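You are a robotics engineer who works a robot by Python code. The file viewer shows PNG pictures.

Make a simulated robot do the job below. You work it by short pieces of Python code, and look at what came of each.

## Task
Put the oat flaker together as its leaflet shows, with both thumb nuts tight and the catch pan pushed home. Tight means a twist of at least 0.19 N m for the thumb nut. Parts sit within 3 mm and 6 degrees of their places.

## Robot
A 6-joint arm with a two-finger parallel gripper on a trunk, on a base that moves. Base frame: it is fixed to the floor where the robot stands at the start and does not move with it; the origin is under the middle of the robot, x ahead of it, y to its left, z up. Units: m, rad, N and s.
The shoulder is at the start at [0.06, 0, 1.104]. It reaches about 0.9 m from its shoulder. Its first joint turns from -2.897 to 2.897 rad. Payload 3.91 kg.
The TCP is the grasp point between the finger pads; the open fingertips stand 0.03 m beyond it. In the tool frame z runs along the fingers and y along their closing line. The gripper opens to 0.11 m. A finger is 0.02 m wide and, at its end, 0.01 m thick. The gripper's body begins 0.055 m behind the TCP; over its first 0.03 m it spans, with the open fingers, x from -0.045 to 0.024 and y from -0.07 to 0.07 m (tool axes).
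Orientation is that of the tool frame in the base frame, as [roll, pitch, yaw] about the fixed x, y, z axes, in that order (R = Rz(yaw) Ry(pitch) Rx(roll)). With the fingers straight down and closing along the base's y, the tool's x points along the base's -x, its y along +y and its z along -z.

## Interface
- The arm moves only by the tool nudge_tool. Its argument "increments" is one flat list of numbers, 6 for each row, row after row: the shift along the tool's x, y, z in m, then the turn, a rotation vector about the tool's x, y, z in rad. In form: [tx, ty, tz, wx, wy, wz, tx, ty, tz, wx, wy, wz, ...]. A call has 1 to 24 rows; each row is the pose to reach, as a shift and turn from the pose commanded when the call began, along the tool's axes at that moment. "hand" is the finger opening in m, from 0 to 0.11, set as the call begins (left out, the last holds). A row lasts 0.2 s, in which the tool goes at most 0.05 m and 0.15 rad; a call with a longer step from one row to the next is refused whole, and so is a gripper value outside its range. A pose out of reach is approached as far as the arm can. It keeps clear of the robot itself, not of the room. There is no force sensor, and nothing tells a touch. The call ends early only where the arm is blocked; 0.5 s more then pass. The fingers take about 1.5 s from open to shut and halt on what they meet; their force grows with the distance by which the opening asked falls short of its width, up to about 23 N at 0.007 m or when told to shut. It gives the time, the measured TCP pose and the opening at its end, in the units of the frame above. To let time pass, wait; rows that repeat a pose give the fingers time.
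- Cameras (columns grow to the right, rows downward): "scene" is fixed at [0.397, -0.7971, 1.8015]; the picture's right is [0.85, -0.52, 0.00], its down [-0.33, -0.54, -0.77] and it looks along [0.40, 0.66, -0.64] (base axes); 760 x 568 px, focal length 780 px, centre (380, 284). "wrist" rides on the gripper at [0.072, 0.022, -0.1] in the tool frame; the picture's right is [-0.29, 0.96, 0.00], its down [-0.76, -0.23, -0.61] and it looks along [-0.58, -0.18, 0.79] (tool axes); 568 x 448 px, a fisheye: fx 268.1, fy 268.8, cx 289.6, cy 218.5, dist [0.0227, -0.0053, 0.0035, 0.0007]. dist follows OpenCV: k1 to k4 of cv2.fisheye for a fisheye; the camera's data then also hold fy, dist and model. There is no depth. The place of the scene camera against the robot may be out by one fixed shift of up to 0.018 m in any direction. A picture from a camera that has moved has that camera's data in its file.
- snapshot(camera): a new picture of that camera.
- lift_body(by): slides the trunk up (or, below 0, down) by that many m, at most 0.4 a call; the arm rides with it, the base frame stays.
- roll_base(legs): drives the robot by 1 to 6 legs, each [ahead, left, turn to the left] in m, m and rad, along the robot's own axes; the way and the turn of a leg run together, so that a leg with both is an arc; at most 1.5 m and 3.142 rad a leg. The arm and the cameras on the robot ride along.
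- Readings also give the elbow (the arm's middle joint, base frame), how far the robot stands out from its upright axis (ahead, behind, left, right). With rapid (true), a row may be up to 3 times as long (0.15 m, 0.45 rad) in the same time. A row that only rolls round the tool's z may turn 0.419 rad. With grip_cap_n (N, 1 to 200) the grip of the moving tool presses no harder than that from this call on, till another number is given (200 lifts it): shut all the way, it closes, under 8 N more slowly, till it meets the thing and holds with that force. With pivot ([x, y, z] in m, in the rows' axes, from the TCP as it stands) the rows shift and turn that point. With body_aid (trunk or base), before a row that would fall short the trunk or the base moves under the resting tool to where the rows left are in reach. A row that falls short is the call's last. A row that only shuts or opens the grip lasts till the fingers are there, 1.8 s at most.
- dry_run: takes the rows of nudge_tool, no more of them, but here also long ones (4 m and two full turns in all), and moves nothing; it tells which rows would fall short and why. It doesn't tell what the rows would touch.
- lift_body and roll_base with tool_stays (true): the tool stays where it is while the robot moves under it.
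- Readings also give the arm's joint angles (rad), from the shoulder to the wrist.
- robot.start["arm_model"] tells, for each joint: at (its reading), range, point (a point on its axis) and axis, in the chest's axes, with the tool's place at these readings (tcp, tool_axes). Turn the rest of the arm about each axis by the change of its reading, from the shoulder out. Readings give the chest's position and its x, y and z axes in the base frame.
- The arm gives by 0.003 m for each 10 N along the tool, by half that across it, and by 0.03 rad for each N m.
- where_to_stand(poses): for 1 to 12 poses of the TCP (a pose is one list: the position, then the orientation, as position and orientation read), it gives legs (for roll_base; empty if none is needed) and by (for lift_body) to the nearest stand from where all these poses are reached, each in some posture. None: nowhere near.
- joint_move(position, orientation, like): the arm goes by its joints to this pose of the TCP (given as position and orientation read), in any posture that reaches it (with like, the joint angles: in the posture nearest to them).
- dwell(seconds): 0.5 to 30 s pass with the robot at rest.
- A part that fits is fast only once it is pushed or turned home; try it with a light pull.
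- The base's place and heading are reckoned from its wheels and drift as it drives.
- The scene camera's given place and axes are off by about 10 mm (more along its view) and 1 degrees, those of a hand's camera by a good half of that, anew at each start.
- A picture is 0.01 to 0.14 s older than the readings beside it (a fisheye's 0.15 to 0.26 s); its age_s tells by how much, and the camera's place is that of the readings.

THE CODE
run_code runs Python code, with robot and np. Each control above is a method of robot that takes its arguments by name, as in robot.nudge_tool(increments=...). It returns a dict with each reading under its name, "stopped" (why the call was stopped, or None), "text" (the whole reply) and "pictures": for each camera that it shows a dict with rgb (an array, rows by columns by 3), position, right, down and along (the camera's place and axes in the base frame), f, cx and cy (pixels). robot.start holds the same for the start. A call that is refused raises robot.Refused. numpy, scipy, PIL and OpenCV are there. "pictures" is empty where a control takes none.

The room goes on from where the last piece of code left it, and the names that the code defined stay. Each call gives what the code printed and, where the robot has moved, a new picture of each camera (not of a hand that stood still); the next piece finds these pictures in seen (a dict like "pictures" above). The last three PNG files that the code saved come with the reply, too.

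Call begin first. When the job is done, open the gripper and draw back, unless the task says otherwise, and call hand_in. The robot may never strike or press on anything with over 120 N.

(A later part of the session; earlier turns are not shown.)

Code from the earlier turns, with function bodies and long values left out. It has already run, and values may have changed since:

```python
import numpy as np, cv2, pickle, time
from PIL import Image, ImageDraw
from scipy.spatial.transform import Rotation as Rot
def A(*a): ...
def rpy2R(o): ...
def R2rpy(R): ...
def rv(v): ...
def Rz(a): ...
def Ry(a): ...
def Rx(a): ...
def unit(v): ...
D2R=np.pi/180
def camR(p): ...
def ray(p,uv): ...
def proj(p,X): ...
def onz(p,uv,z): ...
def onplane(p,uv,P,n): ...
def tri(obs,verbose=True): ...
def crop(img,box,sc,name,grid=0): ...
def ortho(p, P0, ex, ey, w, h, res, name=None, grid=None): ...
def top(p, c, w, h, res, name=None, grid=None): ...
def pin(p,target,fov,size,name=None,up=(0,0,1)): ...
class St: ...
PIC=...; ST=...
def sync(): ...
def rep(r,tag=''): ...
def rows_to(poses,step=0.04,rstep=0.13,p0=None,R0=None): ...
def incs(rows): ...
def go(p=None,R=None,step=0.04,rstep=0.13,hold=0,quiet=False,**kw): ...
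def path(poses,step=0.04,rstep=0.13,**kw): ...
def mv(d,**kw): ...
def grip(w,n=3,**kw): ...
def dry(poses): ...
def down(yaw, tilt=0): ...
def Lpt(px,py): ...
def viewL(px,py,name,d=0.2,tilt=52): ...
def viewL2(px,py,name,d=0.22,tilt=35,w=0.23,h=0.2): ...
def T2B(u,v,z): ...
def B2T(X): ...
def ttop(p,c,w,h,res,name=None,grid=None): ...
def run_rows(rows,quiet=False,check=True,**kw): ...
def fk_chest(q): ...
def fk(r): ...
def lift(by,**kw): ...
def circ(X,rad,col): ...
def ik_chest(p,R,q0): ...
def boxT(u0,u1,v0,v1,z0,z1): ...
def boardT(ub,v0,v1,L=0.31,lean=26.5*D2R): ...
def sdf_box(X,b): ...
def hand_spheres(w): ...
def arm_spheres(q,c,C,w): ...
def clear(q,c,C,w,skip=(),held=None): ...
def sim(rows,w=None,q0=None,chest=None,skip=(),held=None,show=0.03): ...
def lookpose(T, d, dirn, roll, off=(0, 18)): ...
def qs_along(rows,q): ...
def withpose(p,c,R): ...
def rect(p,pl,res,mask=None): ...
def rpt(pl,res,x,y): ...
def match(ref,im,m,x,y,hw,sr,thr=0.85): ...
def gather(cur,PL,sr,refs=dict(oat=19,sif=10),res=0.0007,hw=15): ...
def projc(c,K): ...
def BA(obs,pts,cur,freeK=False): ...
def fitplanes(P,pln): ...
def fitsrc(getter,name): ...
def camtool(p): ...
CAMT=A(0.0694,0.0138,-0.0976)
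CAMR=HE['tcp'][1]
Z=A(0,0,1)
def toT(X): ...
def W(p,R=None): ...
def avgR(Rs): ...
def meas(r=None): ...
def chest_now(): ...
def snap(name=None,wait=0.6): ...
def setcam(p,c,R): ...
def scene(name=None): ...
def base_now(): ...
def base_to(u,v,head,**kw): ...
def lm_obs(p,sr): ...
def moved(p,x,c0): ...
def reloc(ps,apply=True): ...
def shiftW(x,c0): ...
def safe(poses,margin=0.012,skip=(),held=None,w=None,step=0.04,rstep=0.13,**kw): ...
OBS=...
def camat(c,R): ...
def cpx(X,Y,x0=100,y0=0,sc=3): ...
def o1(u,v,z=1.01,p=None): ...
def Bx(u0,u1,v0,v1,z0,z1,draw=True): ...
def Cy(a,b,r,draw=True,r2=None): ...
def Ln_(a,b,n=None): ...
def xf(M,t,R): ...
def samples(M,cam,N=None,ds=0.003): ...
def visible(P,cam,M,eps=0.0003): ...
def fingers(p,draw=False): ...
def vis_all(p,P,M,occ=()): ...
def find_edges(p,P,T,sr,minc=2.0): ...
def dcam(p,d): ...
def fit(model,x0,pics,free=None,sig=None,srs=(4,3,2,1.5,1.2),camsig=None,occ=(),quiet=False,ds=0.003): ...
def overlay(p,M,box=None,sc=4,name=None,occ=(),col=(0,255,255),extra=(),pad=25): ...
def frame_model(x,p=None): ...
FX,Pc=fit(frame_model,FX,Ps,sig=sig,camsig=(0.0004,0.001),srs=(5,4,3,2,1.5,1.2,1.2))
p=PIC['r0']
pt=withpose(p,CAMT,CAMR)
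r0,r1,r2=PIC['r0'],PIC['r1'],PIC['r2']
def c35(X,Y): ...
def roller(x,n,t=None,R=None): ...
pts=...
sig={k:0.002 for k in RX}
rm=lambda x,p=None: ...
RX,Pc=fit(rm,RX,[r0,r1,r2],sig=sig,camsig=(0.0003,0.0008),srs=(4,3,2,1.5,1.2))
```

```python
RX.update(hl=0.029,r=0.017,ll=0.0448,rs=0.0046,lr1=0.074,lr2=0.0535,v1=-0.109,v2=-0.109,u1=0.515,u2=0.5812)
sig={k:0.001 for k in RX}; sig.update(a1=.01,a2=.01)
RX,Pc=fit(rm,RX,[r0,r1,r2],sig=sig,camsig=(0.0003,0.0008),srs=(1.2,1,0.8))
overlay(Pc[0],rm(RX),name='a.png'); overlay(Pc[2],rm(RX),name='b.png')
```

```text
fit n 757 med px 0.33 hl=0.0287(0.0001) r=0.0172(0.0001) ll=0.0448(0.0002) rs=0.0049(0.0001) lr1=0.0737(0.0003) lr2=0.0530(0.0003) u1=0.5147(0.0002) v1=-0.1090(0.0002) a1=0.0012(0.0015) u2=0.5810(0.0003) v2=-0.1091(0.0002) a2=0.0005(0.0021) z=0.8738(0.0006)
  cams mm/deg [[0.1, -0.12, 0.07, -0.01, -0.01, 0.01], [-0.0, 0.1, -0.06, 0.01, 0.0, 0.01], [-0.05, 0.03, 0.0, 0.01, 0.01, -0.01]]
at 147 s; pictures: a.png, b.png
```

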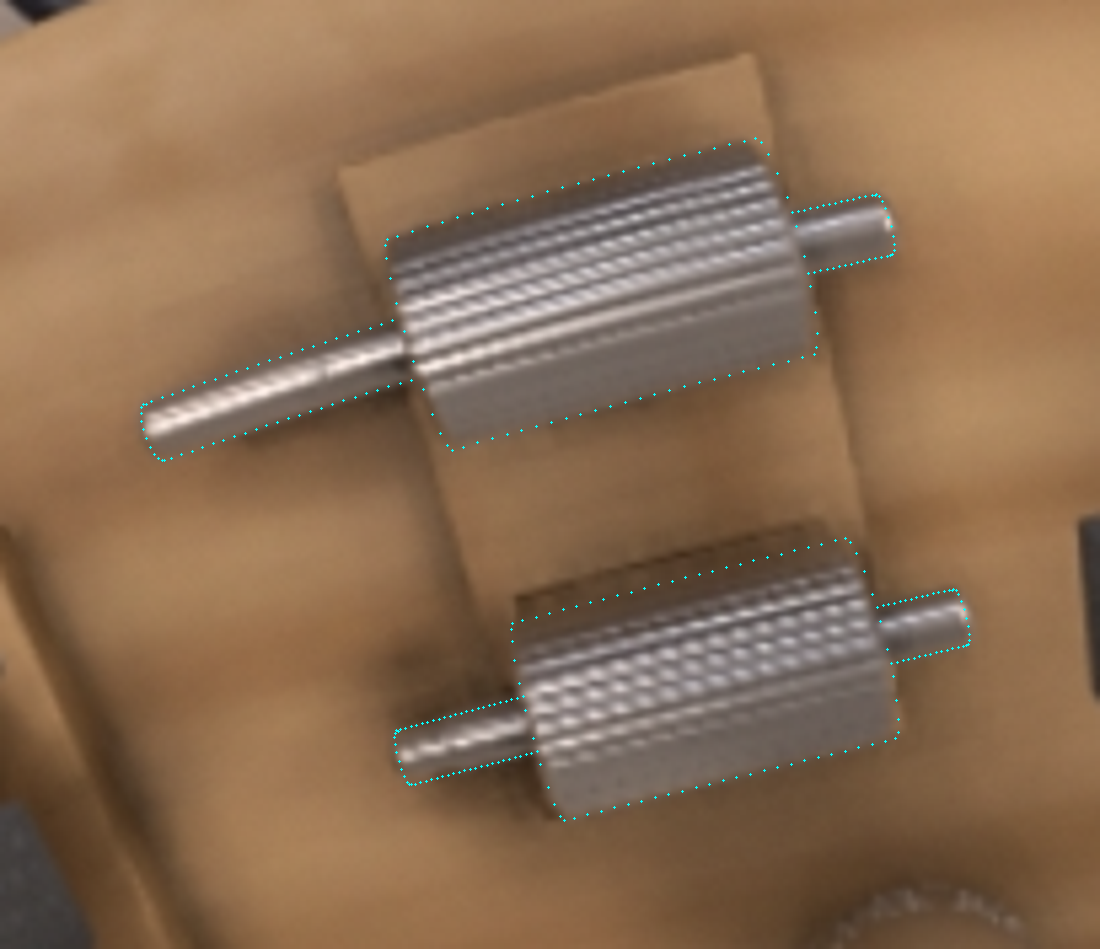

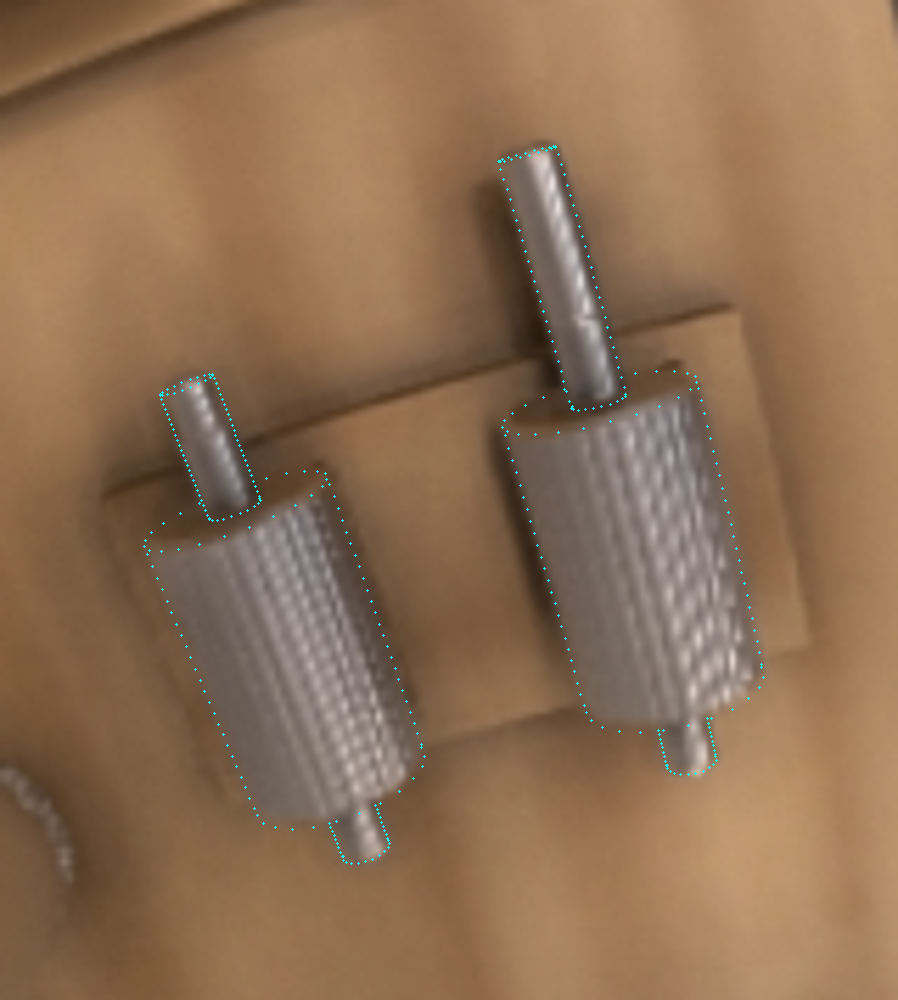

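```python
lib10 = r'''
def corr(p,R,act=None,gain=1.0):
    # command that should bring the actual pose to (p,R), given the present actual pose
    pa,Ra=act or meas()
    return ST.p+(np.array(p)-pa),R@Ra.T@ST.R
def perr(p,R,act):
    return (act[0]-p)*1000,Rot.from_matrix(act[1]@R.T).as_rotvec()/D2R
def servo(p,R,n=3,tol=0.5,atol=0.2,look=None,step=0.01):
    p=np.array(p,float)
    for i in range(n+1):
        pic=snap() ; pic=look(pic) if look else pic
        act=(pic['tcp'],pic['R']); e,a=perr(p,R,act); print('  servo err mm',np.round(e,2),'deg',np.round(a,2))
        if (np.abs(e).max()<tol and np.abs(a).max()<atol) or i==n: break
        go(*corr(p,R,act),quiet=True,step=step)
    ST.pic=pic
    return pic
def frame_model(x,p=None):
    M=[]; zt=x['zt']; L=x['L']; wi=x['wi']; wo=x['wo']; s0=x['sl']-x['sw']/2; s1=x['sl']+x['sw']/2; zs=x['zs']; zb=x['zb']
    for s in(-1,1):
        M+=[Bx(-L,L,s*wi,s*wo,zb,zs),Bx(-L,-s1,s*wi,s*wo,zs,zt),Bx(s1,L,s*wi,s*wo,zs,zt),Bx(-s0,s0,s*wi,s*wo,zs,zt)]
        M+=[Bx(s*x['bi'],s*L,-wi,wi,x['zl'],x['zm']),Cy((s*x['st'],0,x['zm']),(s*x['st'],0,x['zst']),0.0028,False),Cy((0,s*x['pv'],zt),(0,s*x['pv'],0.994),0.0028,False)]
    M+=[Bx(-x['bL'],0.078,-x['bW'],x['bW'],x['z0'],zb)]
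    return xf(M,A(x['u'],x['v'],0),Rz(x['a']))
def on_frame(p,occ=(),extra=(),quiet=True,sig=(0.001,0.0015)):
    M=frame_model(FX)+list(extra)
    x,pc=fit(lambda x,pp:M,{},[p],sig={},camsig=sig,srs=(2.5,1.5,1.2,1.0),occ=occ,quiet=quiet)
    return pc[0]
'''
open('lib10.py','w').write(lib10); exec(lib10)
Rg=down(np.pi/2)
G1=A(RX['u1'],RX['v1'],RX['z']+0.021)
safe([(G1+Z*0.06,Rg)],hand=0.06)
pic=servo(G1+Z*0.045,Rg)
x,_=fit(rm,RX,[pic],sig=dict(u1=.001,v1=.001,u2=.001,v2=.001),srs=(1.5,1))
overlay(pic,rm(RX),name='a.png')
```

```text
ik err 0.0000 max dq 0.13 q [-0.01  0.52  0.    2.15  0.    0.47 -1.56] {}
 t 148.5 p [ 0.5141 -0.1069  0.9543] err mm [-0.6  2.1 -0.6] deg [-0.  -0.1  0.1] w 0.0597 q [-0.01  0.52  0.    2.15 -0.    0.47 -1.55] 
  servo err mm [-0.43  2.15 14.07] deg [-0.01 -0.11  0.08]
  servo err mm [-0.57 -1.38  0.69] deg [ 0.02 -0.13  0.07]
  servo err mm [0.16 0.27 0.05] deg [ 0.01 -0.15  0.04]
fit n 238 med px 0.40 u1=0.5145(0.0000) v1=-0.1089(0.0001) u2=0.5811(0.0001) v2=-0.1089(0.0001)
at 152 s; pictures: scene, wrist, a.png
```

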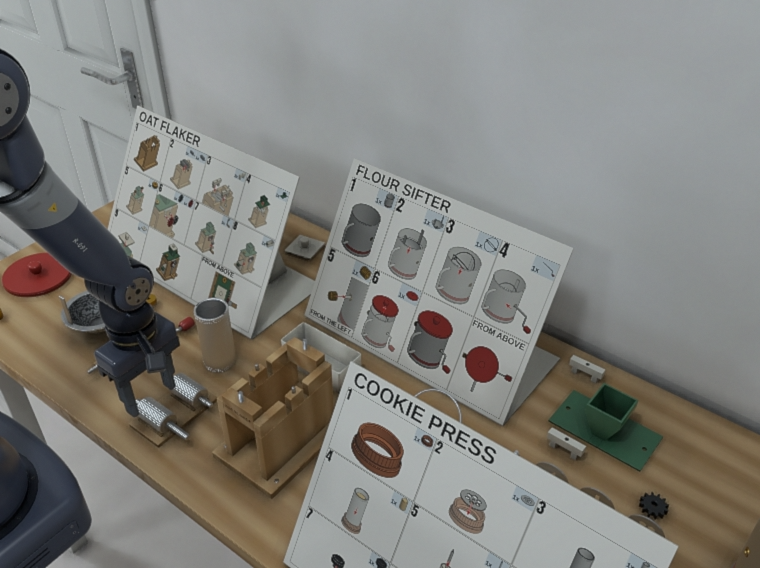

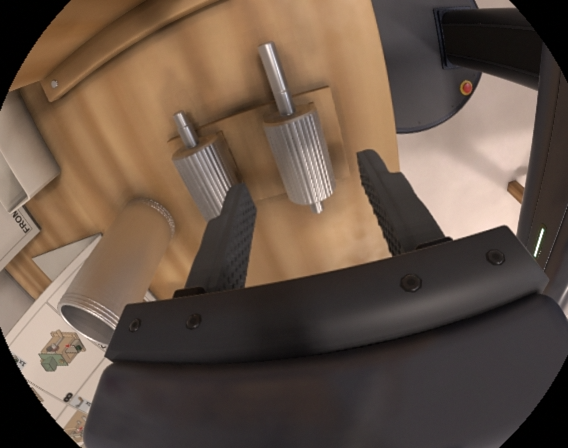

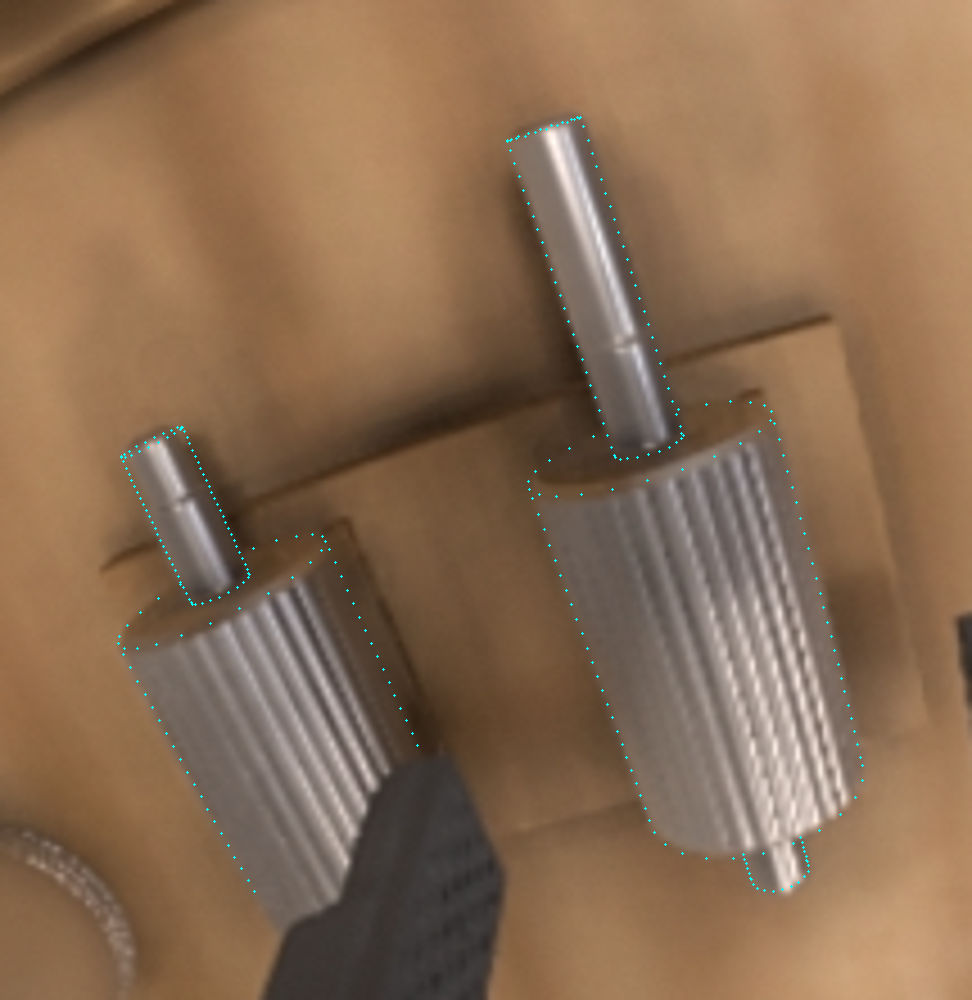

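```python
mv([0,0,-0.045],step=0.015,hand=0.052)
pic=servo(G1,Rg,n=2)
grip(0.0,n=6)
snap('g1a'); print(ST.last['gripper_width'])
mv([0,0,0.04],step=0.01)
pic=snap('g1b'); print(pic['w'])
def heldpose(x): return A(x['x'],x['y'],x['z']),rv([x['rx'],x['ry'],x['rz']])
def held(partfun,R0):
    def model(x,p):
        t,R=heldpose(x); return xf(partfun(x),p['tcp']+p['R']@t,p['R']@R@R0)
    return model
hm1=held(lambda x: roller(RX,'1',np.zeros(3),np.eye(3)),Rg.T)
H1=dict(x=0,y=0,z=0.021,rx=0,ry=0,rz=0)
H1,_=fit(hm1,H1,[pic],sig=dict(x=.001,y=.001,z=.0007,ry=.02,rz=.01),srs=(2,1.2,1,0.8))
overlay(pic,hm1(H1,pic),name='a.png')
```

```text
t 152.6 p [ 0.5152 -0.1084  0.8948] err mm [-0.4  1.4 -0.3] deg [-0.3 -0.   0.2] w 0.0516 q [-0.01  0.73  0.    2.14 -0.02  0.27 -1.53] 
  servo err mm [ 0.07  0.19 -0.47] deg [-0.33  0.34  0.11]
  servo err mm [ 0.2  -0.65  0.78] deg [ 0.13 -0.29 -0.42]
  servo err mm [-0.53  0.23 -0.74] deg [ 0.09 -0.21  0.07]
 t 157.2 p [ 0.5146 -0.1079  0.8954] err mm [-0.8  1.4  0.7] deg [-0.1 -0.4 -0.1] w 0.0341 q [-0.01  0.73  0.    2.15  0.    0.26 -1.56] 
0.0341
 t 159.1 p [ 0.513  -0.1087  0.9348] err mm [-2.4  0.6  0. ] deg [-0.1 -0.3 -0.1] w 0.0341 q [-0.01  0.58  0.    2.16  0.    0.39 -1.56] 
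0.0341
fit n 127 med px 0.32 x=0.0003(0.0001) y=0.0002(0.0001) z=0.0207(0.0002) ry=0.0261(0.0050) rz=0.0052(0.0016)
at 160 s; pictures: scene, wrist, a.png
```

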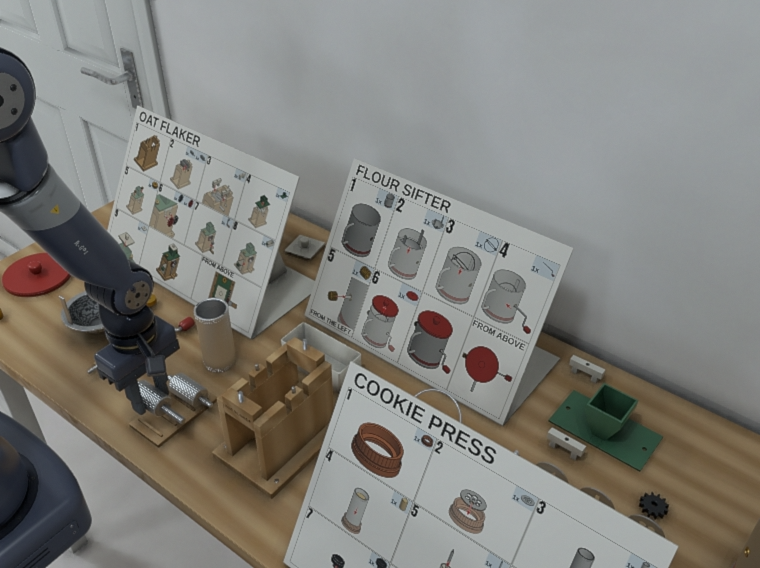

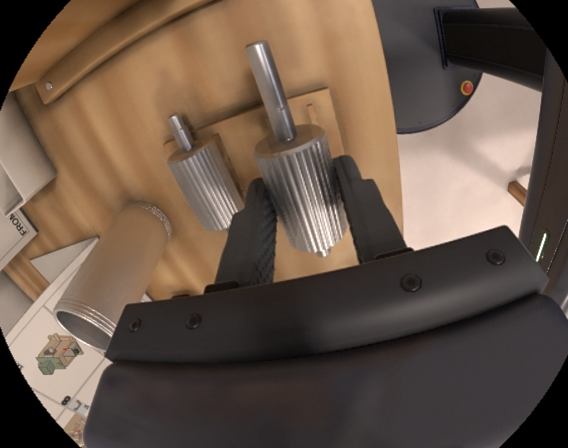

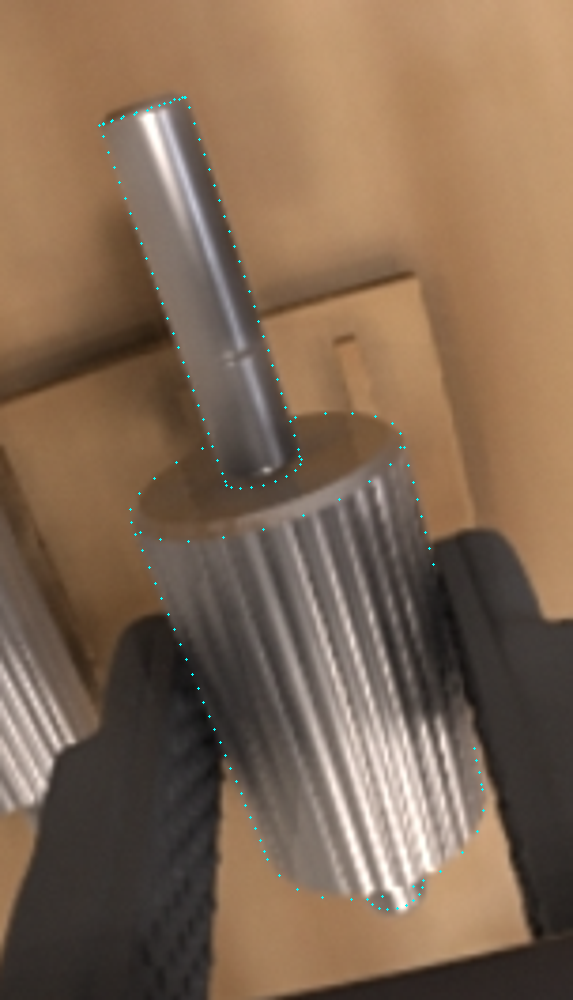

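```python
a,b=PIC['g1a']['rgb'],PIC['g1b']['rgb']
im=np.hstack([a[30:270,230:370],b[30:270,230:370],np.clip(128+3*(a.astype(int)-b)[30:270,230:370],0,255).astype(np.uint8)]); Image.fromarray(im).resize((1260,720),Image.BICUBIC).save('b.png')
H1=dict(x=0,y=0,z=0.021,rx=0,ry=0,rz=0)
H1,_=fit(hm1,H1,[pic],sig=dict(x=.001,y=.001,z=.0005,ry=.002,rz=.005),srs=(1.2,1,0.8))
hs=[(x,0,0.021,0.018) for x in (-0.02,0,0.02)]+[(x,0,0.021,0.006) for x in (-0.04,0.04,0.055,0.07)]
FC=A(FX['u'],FX['v'],0)
T1=FC+A(-0.018,0,0.9594+0.005)
safe([(A(0.515,-0.109,1.085),Rg),(A(T1[0],T1[1],1.085),Rg)],held=hs)
def tcp_for(T,H,Rg): return T-Rg@heldpose(H)[0]
look1=lambda p: on_frame(p,occ=hm1(H1,p))
pic=servo(tcp_for(T1+Z*0.06,H1,Rg),Rg,look=look1,n=2)
overlay(pic,frame_model(FX),name='a.png',extra=hm1(H1,pic),occ=hm1(H1,pic))
```

```text
fit n 117 med px 0.37 x=0.0003(0.0001) y=0.0001(0.0001) z=0.0210(0.0002) ry=0.0002(0.0019) rz=0.0021(0.0015)
ik err 0.0000 max dq 0.14 q [ 0.46  0.43  0.    1.68  0.    1.04 -2.02] {'frame': (11, 'held', 7)}
Traceback (most recent call last):
  File "code34", line 9, in <module>
    safe([(A(0.515,-0.109,1.085),Rg),(A(T1[0],T1[1],1.085),Rg)],held=hs)
    ~~~~^^^^^^^^^^^^^^^^^^^^^^^^^^^^^^^^^^^^^^^^^^^^^^^^^^^^^^^^^^^^^^^^
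Exception: unsafe path
at 160 s; pictures: b.png
```

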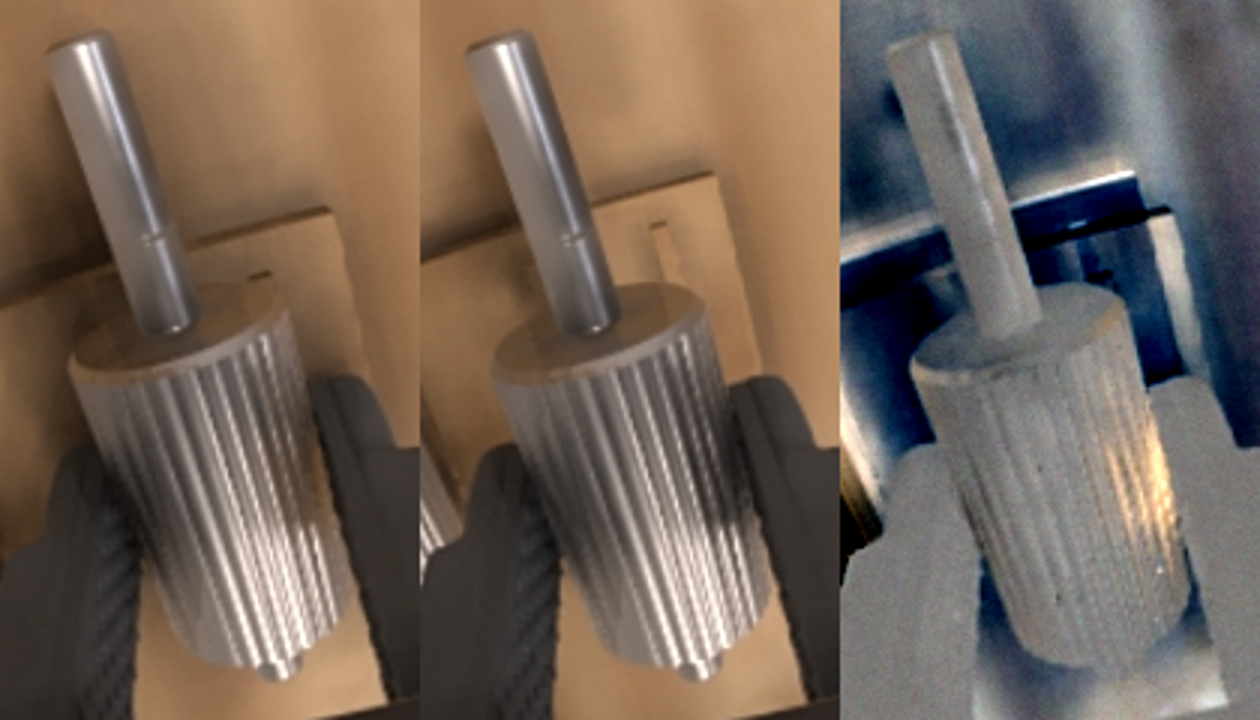

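```python
fu,fv=FX['u'],FX['v']
OBS['frame']=boxT(fu-.075,fu+.075,fv-.042,fv+.042,0.85,0.994)
OBS['beamF']=boxT(fu-.075,fu-.056,fv-.03,fv+.03,0.96,0.999); OBS['beamR']=boxT(fu+.075,fu+.056,fv-.03,fv+.03,0.96,0.999)
OBS['studF']=boxT(fu-.0685,fu-.062,fv-.003,fv+.003,0.99,1.018); OBS['studR']=boxT(fu+.0685,fu+.062,fv-.003,fv+.003,0.99,1.018)
safe([(A(0.515,-0.109,1.085),Rg),(A(T1[0],T1[1],1.085),Rg)],held=hs)
def tcp_for(T,H,Rg): return T-Rg@heldpose(H)[0]
look1=lambda p: on_frame(p,occ=hm1(H1,p))
pic=servo(tcp_for(T1+Z*0.05,H1,Rg),Rg,look=look1,n=3)
overlay(pic,frame_model(FX),name='a.png',extra=hm1(H1,pic),occ=hm1(H1,pic))
```

```text
ik err 0.0000 max dq 0.14 q [ 0.46  0.43  0.    1.68  0.    1.04 -2.02] {}
 t 162.0 p [ 0.5957 -0.2828  1.0827] err mm [ 2.4  1.7 -2.3] deg [0.1 0.  0.1] w 0.0341 q [ 0.45  0.43  0.    1.67  0.    1.04 -2.01] 
  servo err mm [ 2.72  0.63 46.57] deg [0.15 0.03 0.07]
  servo err mm [-2.86  0.57  1.29] deg [-0.18 -0.09  0.1 ]
  servo err mm [0.05 0.73 0.71] deg [-0.17 -0.11  0.06]
  servo err mm [ 0.04 -0.14 -0.1 ] deg [ 0.26  0.26 -0.44]
at 168 s; pictures: scene, wrist, a.png
```

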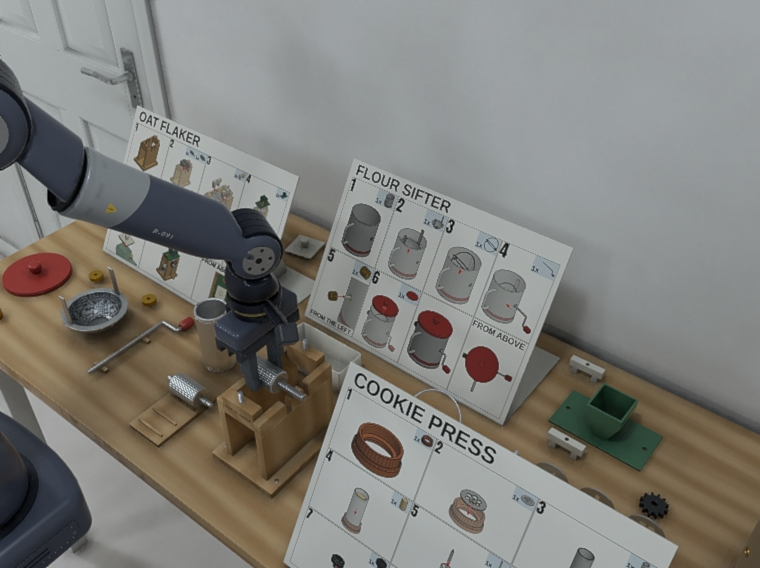

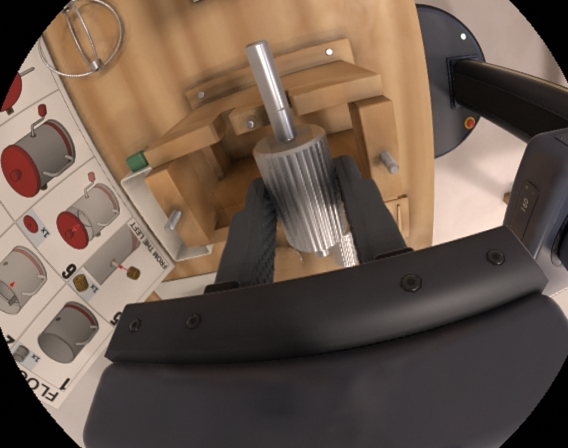

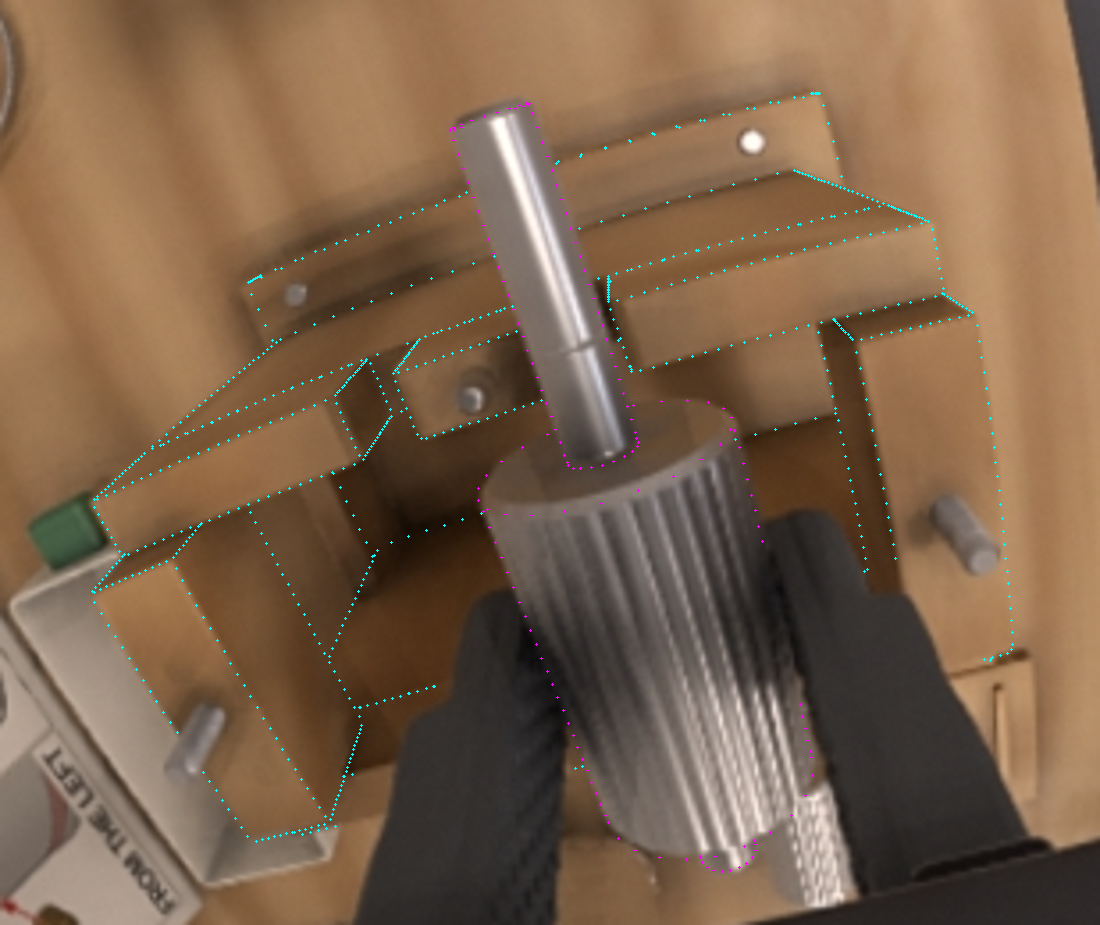

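```python
lib11 = r'''
def track(targets,R,look=None,axis=Z,gain=0.7,again=0.4,lag=0.003,step=0.005,extra=None):
    """step through TCP targets; sideways errors are corrected, the step along the axis is fed forward; stops when the tool lags"""
    pic=ST.pic; axis=np.array(axis,float); prev=None
    for T in targets:
        T=np.array(T,float); e=T-pic['tcp']; along=e@axis
        lat=e-along*axis
        d=along if prev is None else (T-prev)@axis
        w=Rot.from_matrix(R@pic['R'].T).as_rotvec()
        go(ST.p+d*axis+gain*lat,rv(w*again)@ST.R,quiet=True,step=step); prev=T
        pic=snap(); pic=look(pic) if look else pic; ST.pic=pic
        e,a=perr(T,R,(pic['tcp'],pic['R'])); print('  at',np.round(T,4),'err',np.round(e,2),np.round(a,2),'w',pic['w'],extra(pic) if extra else '')
        if abs(e@axis)>lag*1000: print('  LAG'); return False
    return True
'''
open('lib11.py','w').write(lib11); exec(lib11)
ok=track([tcp_for(T1+Z*h,H1,Rg) for h in (0.046,0.043,0.041,0.039)],Rg,look1)
```

```text
at [ 0.5933 -0.2842  1.0314] err [-0.06 -1.04  0.04] [0.31 0.3  0.09] w 0.0341 
  at [ 0.5933 -0.2842  1.0284] err [0.11 0.22 0.06] [-0.1  -0.01  0.08] w 0.0341 
  at [ 0.5933 -0.2842  1.0264] err [ 0.   -0.37  0.26] [-0.09  0.01  0.07] w 0.0341 
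  at [ 0.5933 -0.2842  1.0244] err [-0.01 -0.18 -0.05] [-0.09  0.01  0.08] w 0.0341
at 172 s; pictures: scene, wrist
```

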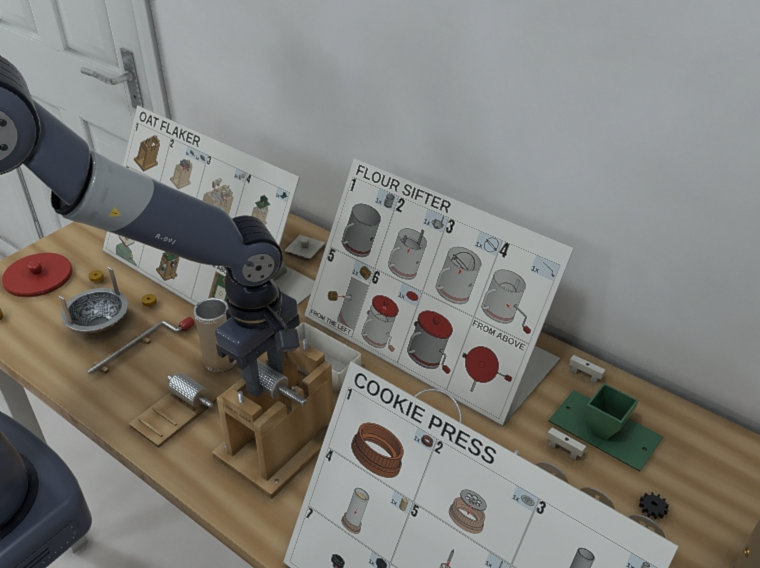

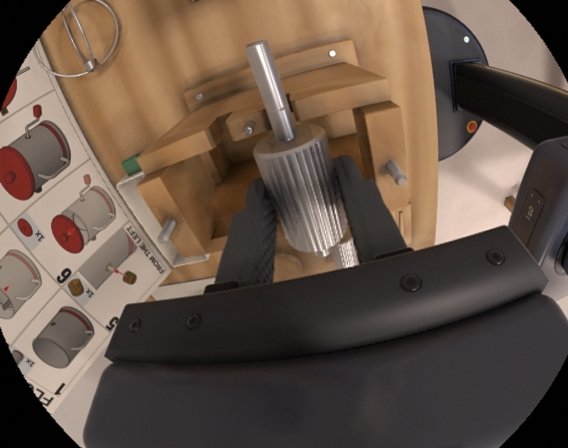

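```python
def slip1(p):
    x,_=fit(hm1,H1,[p],sig=dict(x=.001,z=.001,ry=.01),srs=(1.5,1),quiet=True); return 'held x %.1f z %.1f ry %.3f'%(x['x']*1e3,x['z']*1e3,x['ry'])
ok=track([tcp_for(T1+Z*h,H1,Rg) for h in (0.036,0.033,0.028,0.024,0.021,0.018,0.013,0.008,0.004,0.001)],Rg,look1,lag=0.0015,extra=slip1)
pic=ST.pic; overlay(pic,frame_model(FX),name='a.png',extra=hm1(H1,pic),occ=hm1(H1,pic))
```

```text
at [ 0.5933 -0.2842  1.0214] err [-0.02 -0.07  0.73] [-0.11 -0.03  0.08] w 0.0341 held x 0.3 z 21.0 ry 0.001
  at [ 0.5933 -0.2842  1.0184] err [0.17 0.02 1.09] [-0.09  0.01  0.05] w 0.0341 held x 0.3 z 21.0 ry 0.000
  at [ 0.5933 -0.2842  1.0134] err [0.36 0.61 1.17] [-0.08  0.04  0.07] w 0.0341 held x 0.3 z 20.9 ry 0.000
  at [ 0.5933 -0.2842  1.0094] err [-0.43 -0.23  1.18] [ 0.08  0.12 -0.39] w 0.0341 held x 0.3 z 21.0 ry -0.000
  at [ 0.5933 -0.2842  1.0064] err [-0.28 -0.09  1.46] [-0.07  0.06 -0.41] w 0.0341 held x 0.2 z 21.0 ry -0.001
  at [ 0.5933 -0.2842  1.0034] err [ 0.16 -0.1   1.6 ] [ 0.31 -0.32  0.07] w 0.0341 held x 0.3 z 21.0 ry -0.003
  LAG
at 179 s; pictures: scene, wrist, a.png
```

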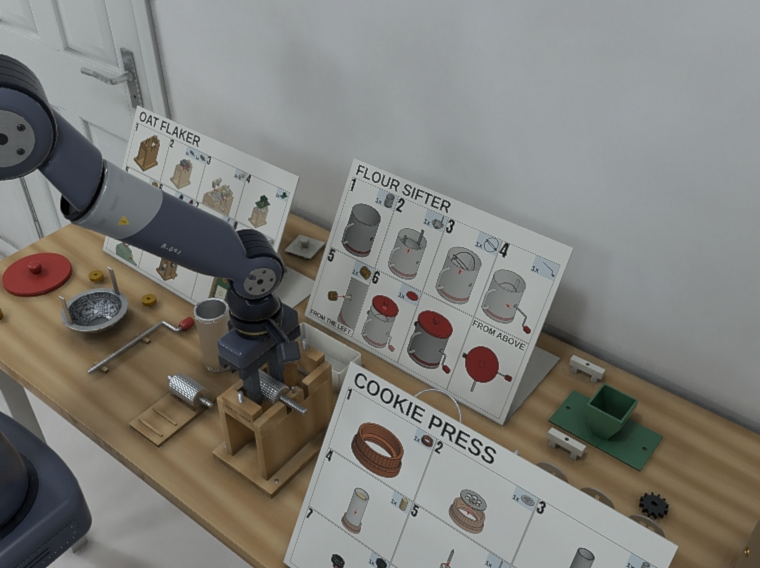

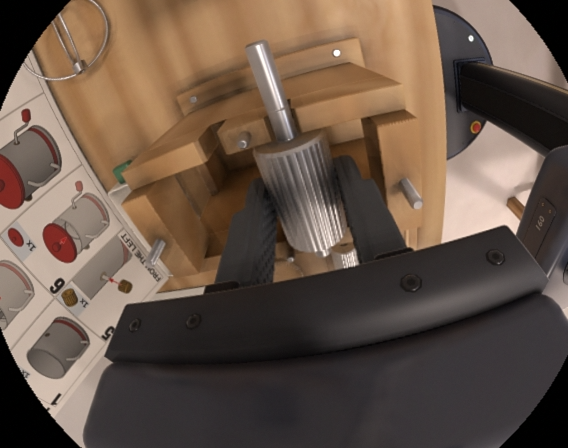

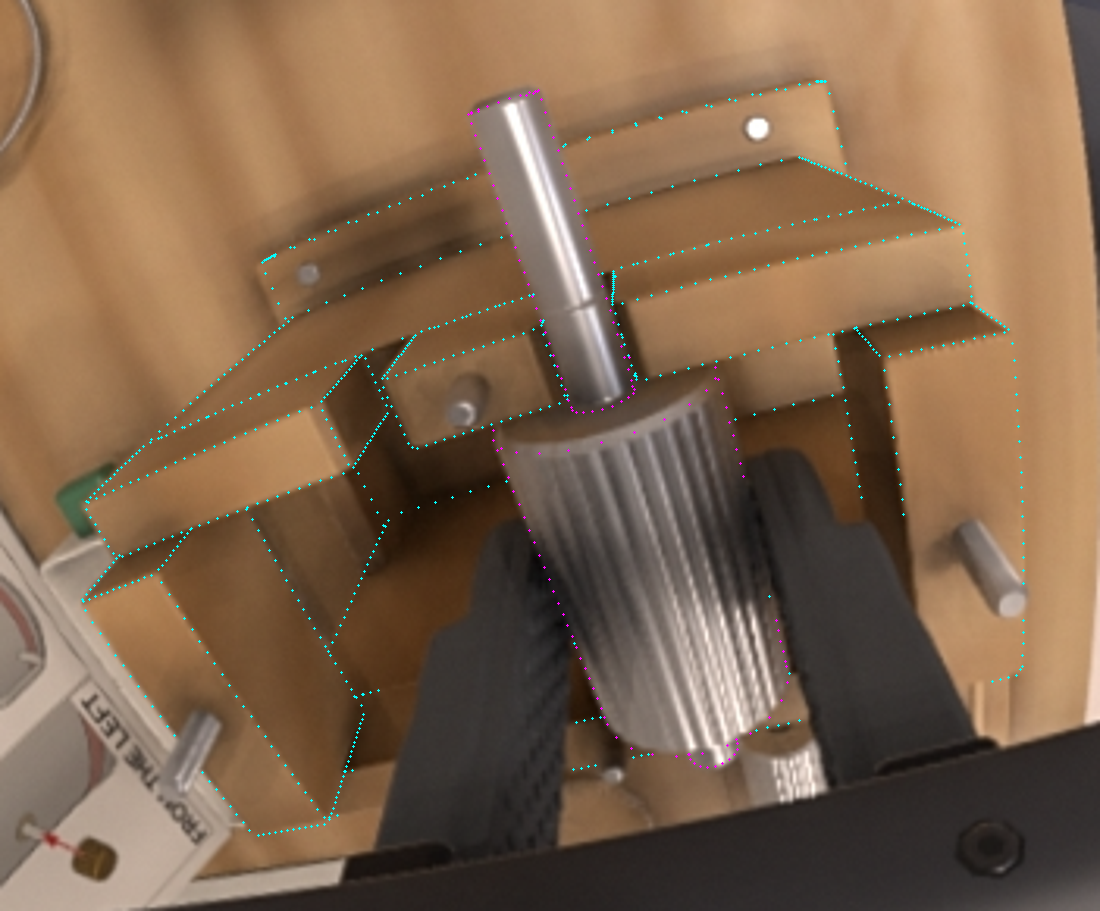

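```python
ok=track([tcp_for(T1+Z*h,H1,Rg) for h in (0.014,0.009,0.004,0.001,-0.0005)],Rg,look1,lag=0.002,extra=slip1)
pic=ST.pic; overlay(pic,frame_model(FX),name='a.png',extra=hm1(H1,pic),occ=hm1(H1,pic))
```

```text
at [ 0.5933 -0.2842  0.9994] err [ 0.27 -0.33  0.36] [0.14 0.16 0.08] w 0.0341 held x 0.4 z 20.9 ry -0.001
  at [ 0.5933 -0.2842  0.9944] err [ 0.34 -0.33 -0.11] [-0.01  0.09  0.09] w 0.0341 held x 0.4 z 21.1 ry 0.002
  at [ 0.5933 -0.2842  0.9894] err [0.25 0.34 0.23] [0.05 0.04 0.12] w 0.0341 held x 0.4 z 21.1 ry 0.000
  at [ 0.5933 -0.2842  0.9864] err [ 0.28  0.43 -0.12] [-0.04  0.04  0.07] w 0.0341 held x 0.4 z 21.2 ry 0.002
  at [ 0.5933 -0.2842  0.9849] err [0.2  0.86 0.11] [0.08 0.04 0.06] w 0.0341 held x 0.4 z 21.1 ry 0.005
at 186 s; pictures: scene, wrist, a.png
```

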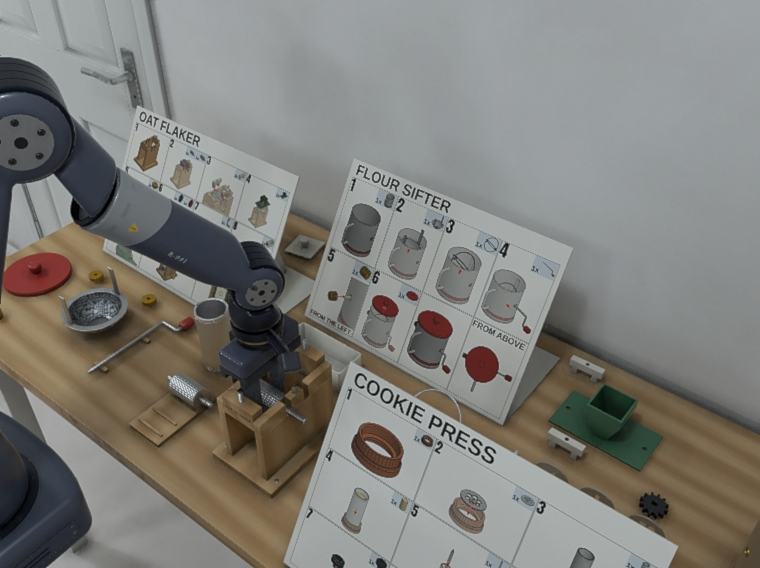

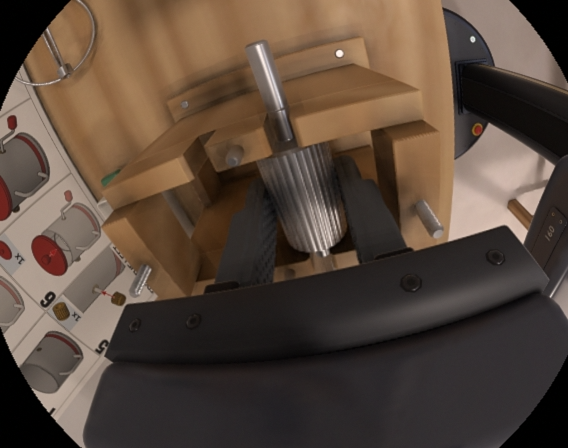

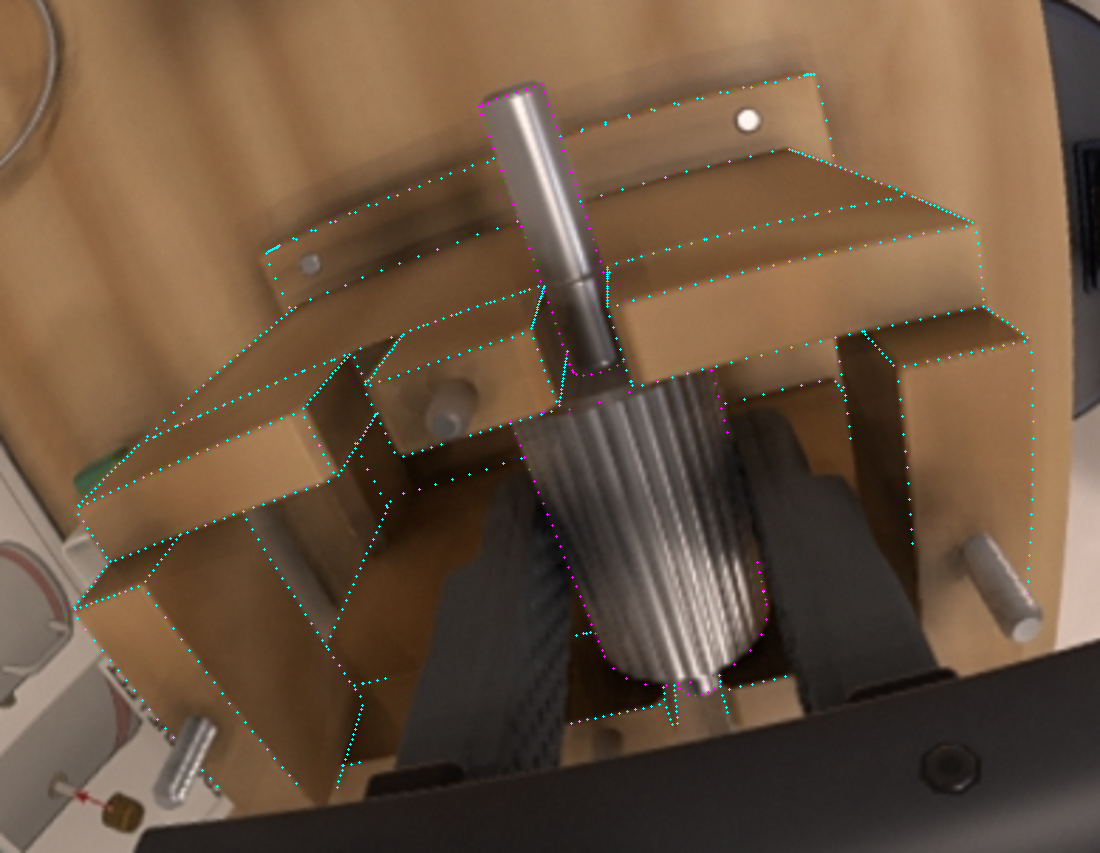

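```python
ok=track([tcp_for(T1+Z*h,H1,Rg) for h in (-0.002,)],Rg,look1,lag=0.002,extra=slip1)
grip(0.0405,n=4)
pic=look1(snap()); print(pic['tcp'])
mv([0,0,0.02],step=0.005); mv([0,0,0.06],step=0.015)
pic=snap('r1in')
def rollers_in(x,p=None): return roller(RX,'1',A(x['u1'],x['v1'],x['z1']),np.eye(3))
RI=dict(u1=T1[0],v1=T1[1],z1=T1[2])
pic=on_frame(pic,occ=rollers_in(RI))
RI,_=fit(rollers_in,RI,[pic],sig=dict(u1=.001,v1=.001,z1=.002),occ=frame_model(FX),srs=(1.5,1,.8))
overlay(pic,frame_model(FX),name='a.png',extra=rollers_in(RI),occ=rollers_in(RI))
```

```text
at [ 0.5933 -0.2842  0.9834] err [0.19 0.49 1.58] [ 0.18 -0.04  0.11] w 0.0341 held x 0.4 z 21.1 ry 0.003
 t 188.1 p [ 0.5921 -0.2846  0.9832] err mm [-0.2  1.6  0.4] deg [0.1 0.1 0.2] w 0.0401 q [ 0.46  0.62  0.    1.77  0.    0.75 -2.02] 
[ 0.5919 -0.2842  0.9835]
 t 190.0 p [ 0.5933 -0.2852  1.0033] err mm [0.9 1.  0.5] deg [0.1 0.1 0.2] w 0.0401 q [ 0.46  0.58  0.    1.75  0.    0.81 -2.02] 
 t 191.2 p [ 0.592  -0.2845  1.0629] err mm [-0.4  1.6  0. ] deg [0.1 0.  0.2] w 0.0401 q [ 0.46  0.46  0.    1.71  0.    0.97 -2.02] 
fit n 127 med px 0.49 u1=0.5936(0.0001) v1=-0.2850(0.0002) z1=0.9641(0.0005)
at 192 s; pictures: scene, wrist, a.png
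```

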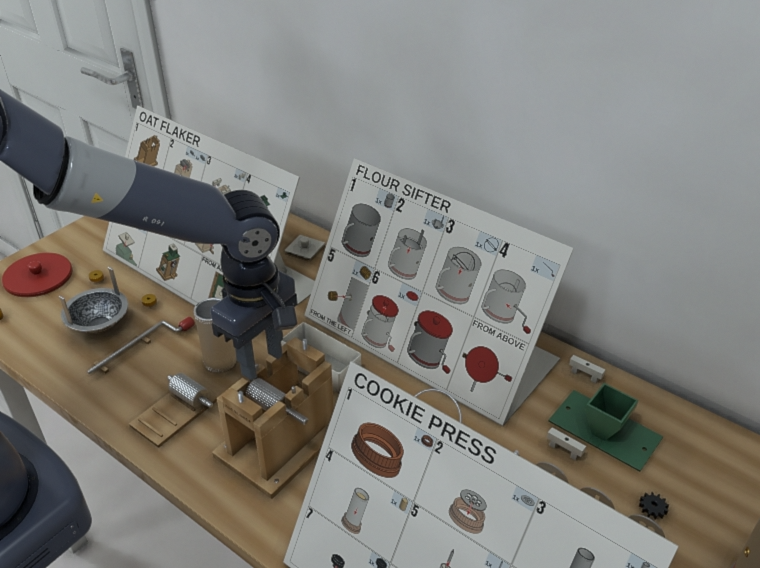

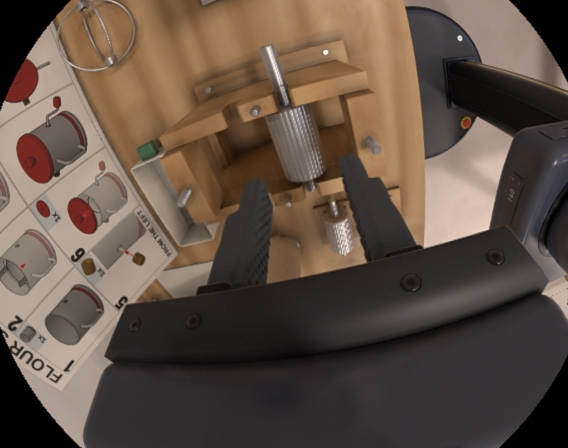

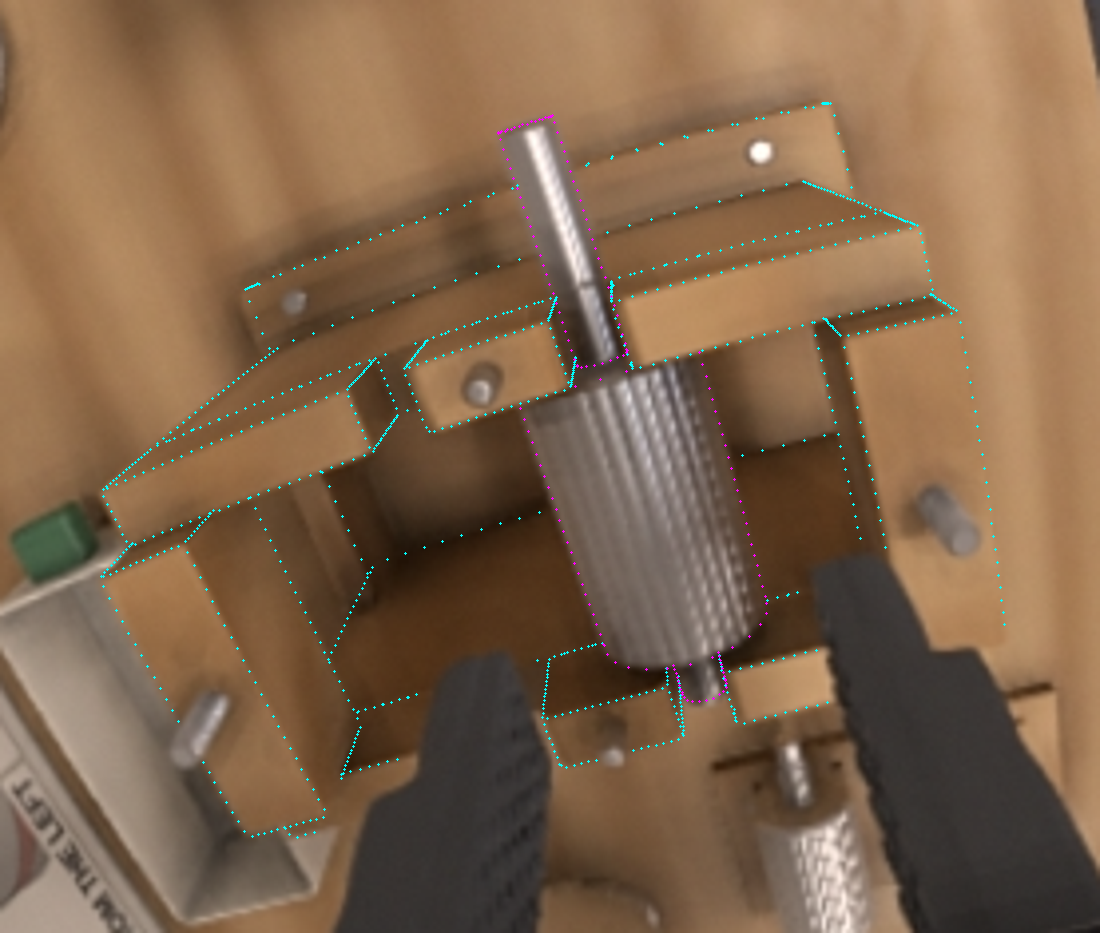

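```python
Rg=down(0)
G2=A(RX['u2'],RX['v2']+(RX['ll']-RX['lr2'])/2,RX['z']+0.018)
safe([(ST.p+Z*0.02,ST.R),(A(0.57,-0.12,1.08),down(np.pi/2)),(A(0.57,-0.115,1.08),Rg),(G2+Z*0.05,Rg)],hand=0.11)
pic=servo(G2+Z*0.04,Rg,n=1)
rm2=lambda x,p=None: roller(x,'2')
x,_=fit(rm2,RX,[pic],sig=dict(u2=.001,v2=.001,a2=0.01),srs=(1.5,1))
sim(rows_to([(G2,Rg)]),skip=('table',))
ok=track([G2+Z*h for h in (0.025,0.012,0.0)],Rg,step=0.008)
overlay(ST.pic,rm2(RX),name='a.png')
```

```text
ik err 0.0000 max dq 0.12 q [ 0.01  0.65  0.    1.94 -0.    0.55  0.01] {'barrel': (27, 'hand', 22)}
 t 196.8 p [ 0.5829 -0.1143  0.9429] err mm [ 1.9 -1.1  1. ] deg [0.2 0.2 0.1] w 0.1098 q [ 0.01  0.65  0.    1.94  0.    0.56 -0.01] 
  servo err mm [ 1.78 -0.75 11.07] deg [0.11 0.02 0.11]
  servo err mm [-1.55  0.85  0.06] deg [-0.25 -0.2   0.1 ]
fit n 110 med px 0.51 u2=0.5815(0.0001) v2=-0.1092(0.0001) a2=0.0007(0.0028)
ik err 0.0000 max dq 0.00 q [0.01 0.8  0.   1.94 0.   0.41 0.  ] {'barrel': (16, 'hand', 0)}
  at [ 0.581  -0.1132  0.9168] err [-0.93  1.36 -1.28] [-0.28 -0.18  0.11] w 0.1098 
  at [ 0.581  -0.1132  0.9038] err [-0.83  0.68 -1.27] [ 0.13  0.13 -0.37] w 0.1098 
  at [ 0.581  -0.1132  0.8918] err [ 0.91  0.27 -2.24] [0.09 0.27 0.07] w 0.1098
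at 203 s; pictures: scene, wrist, a.png
```

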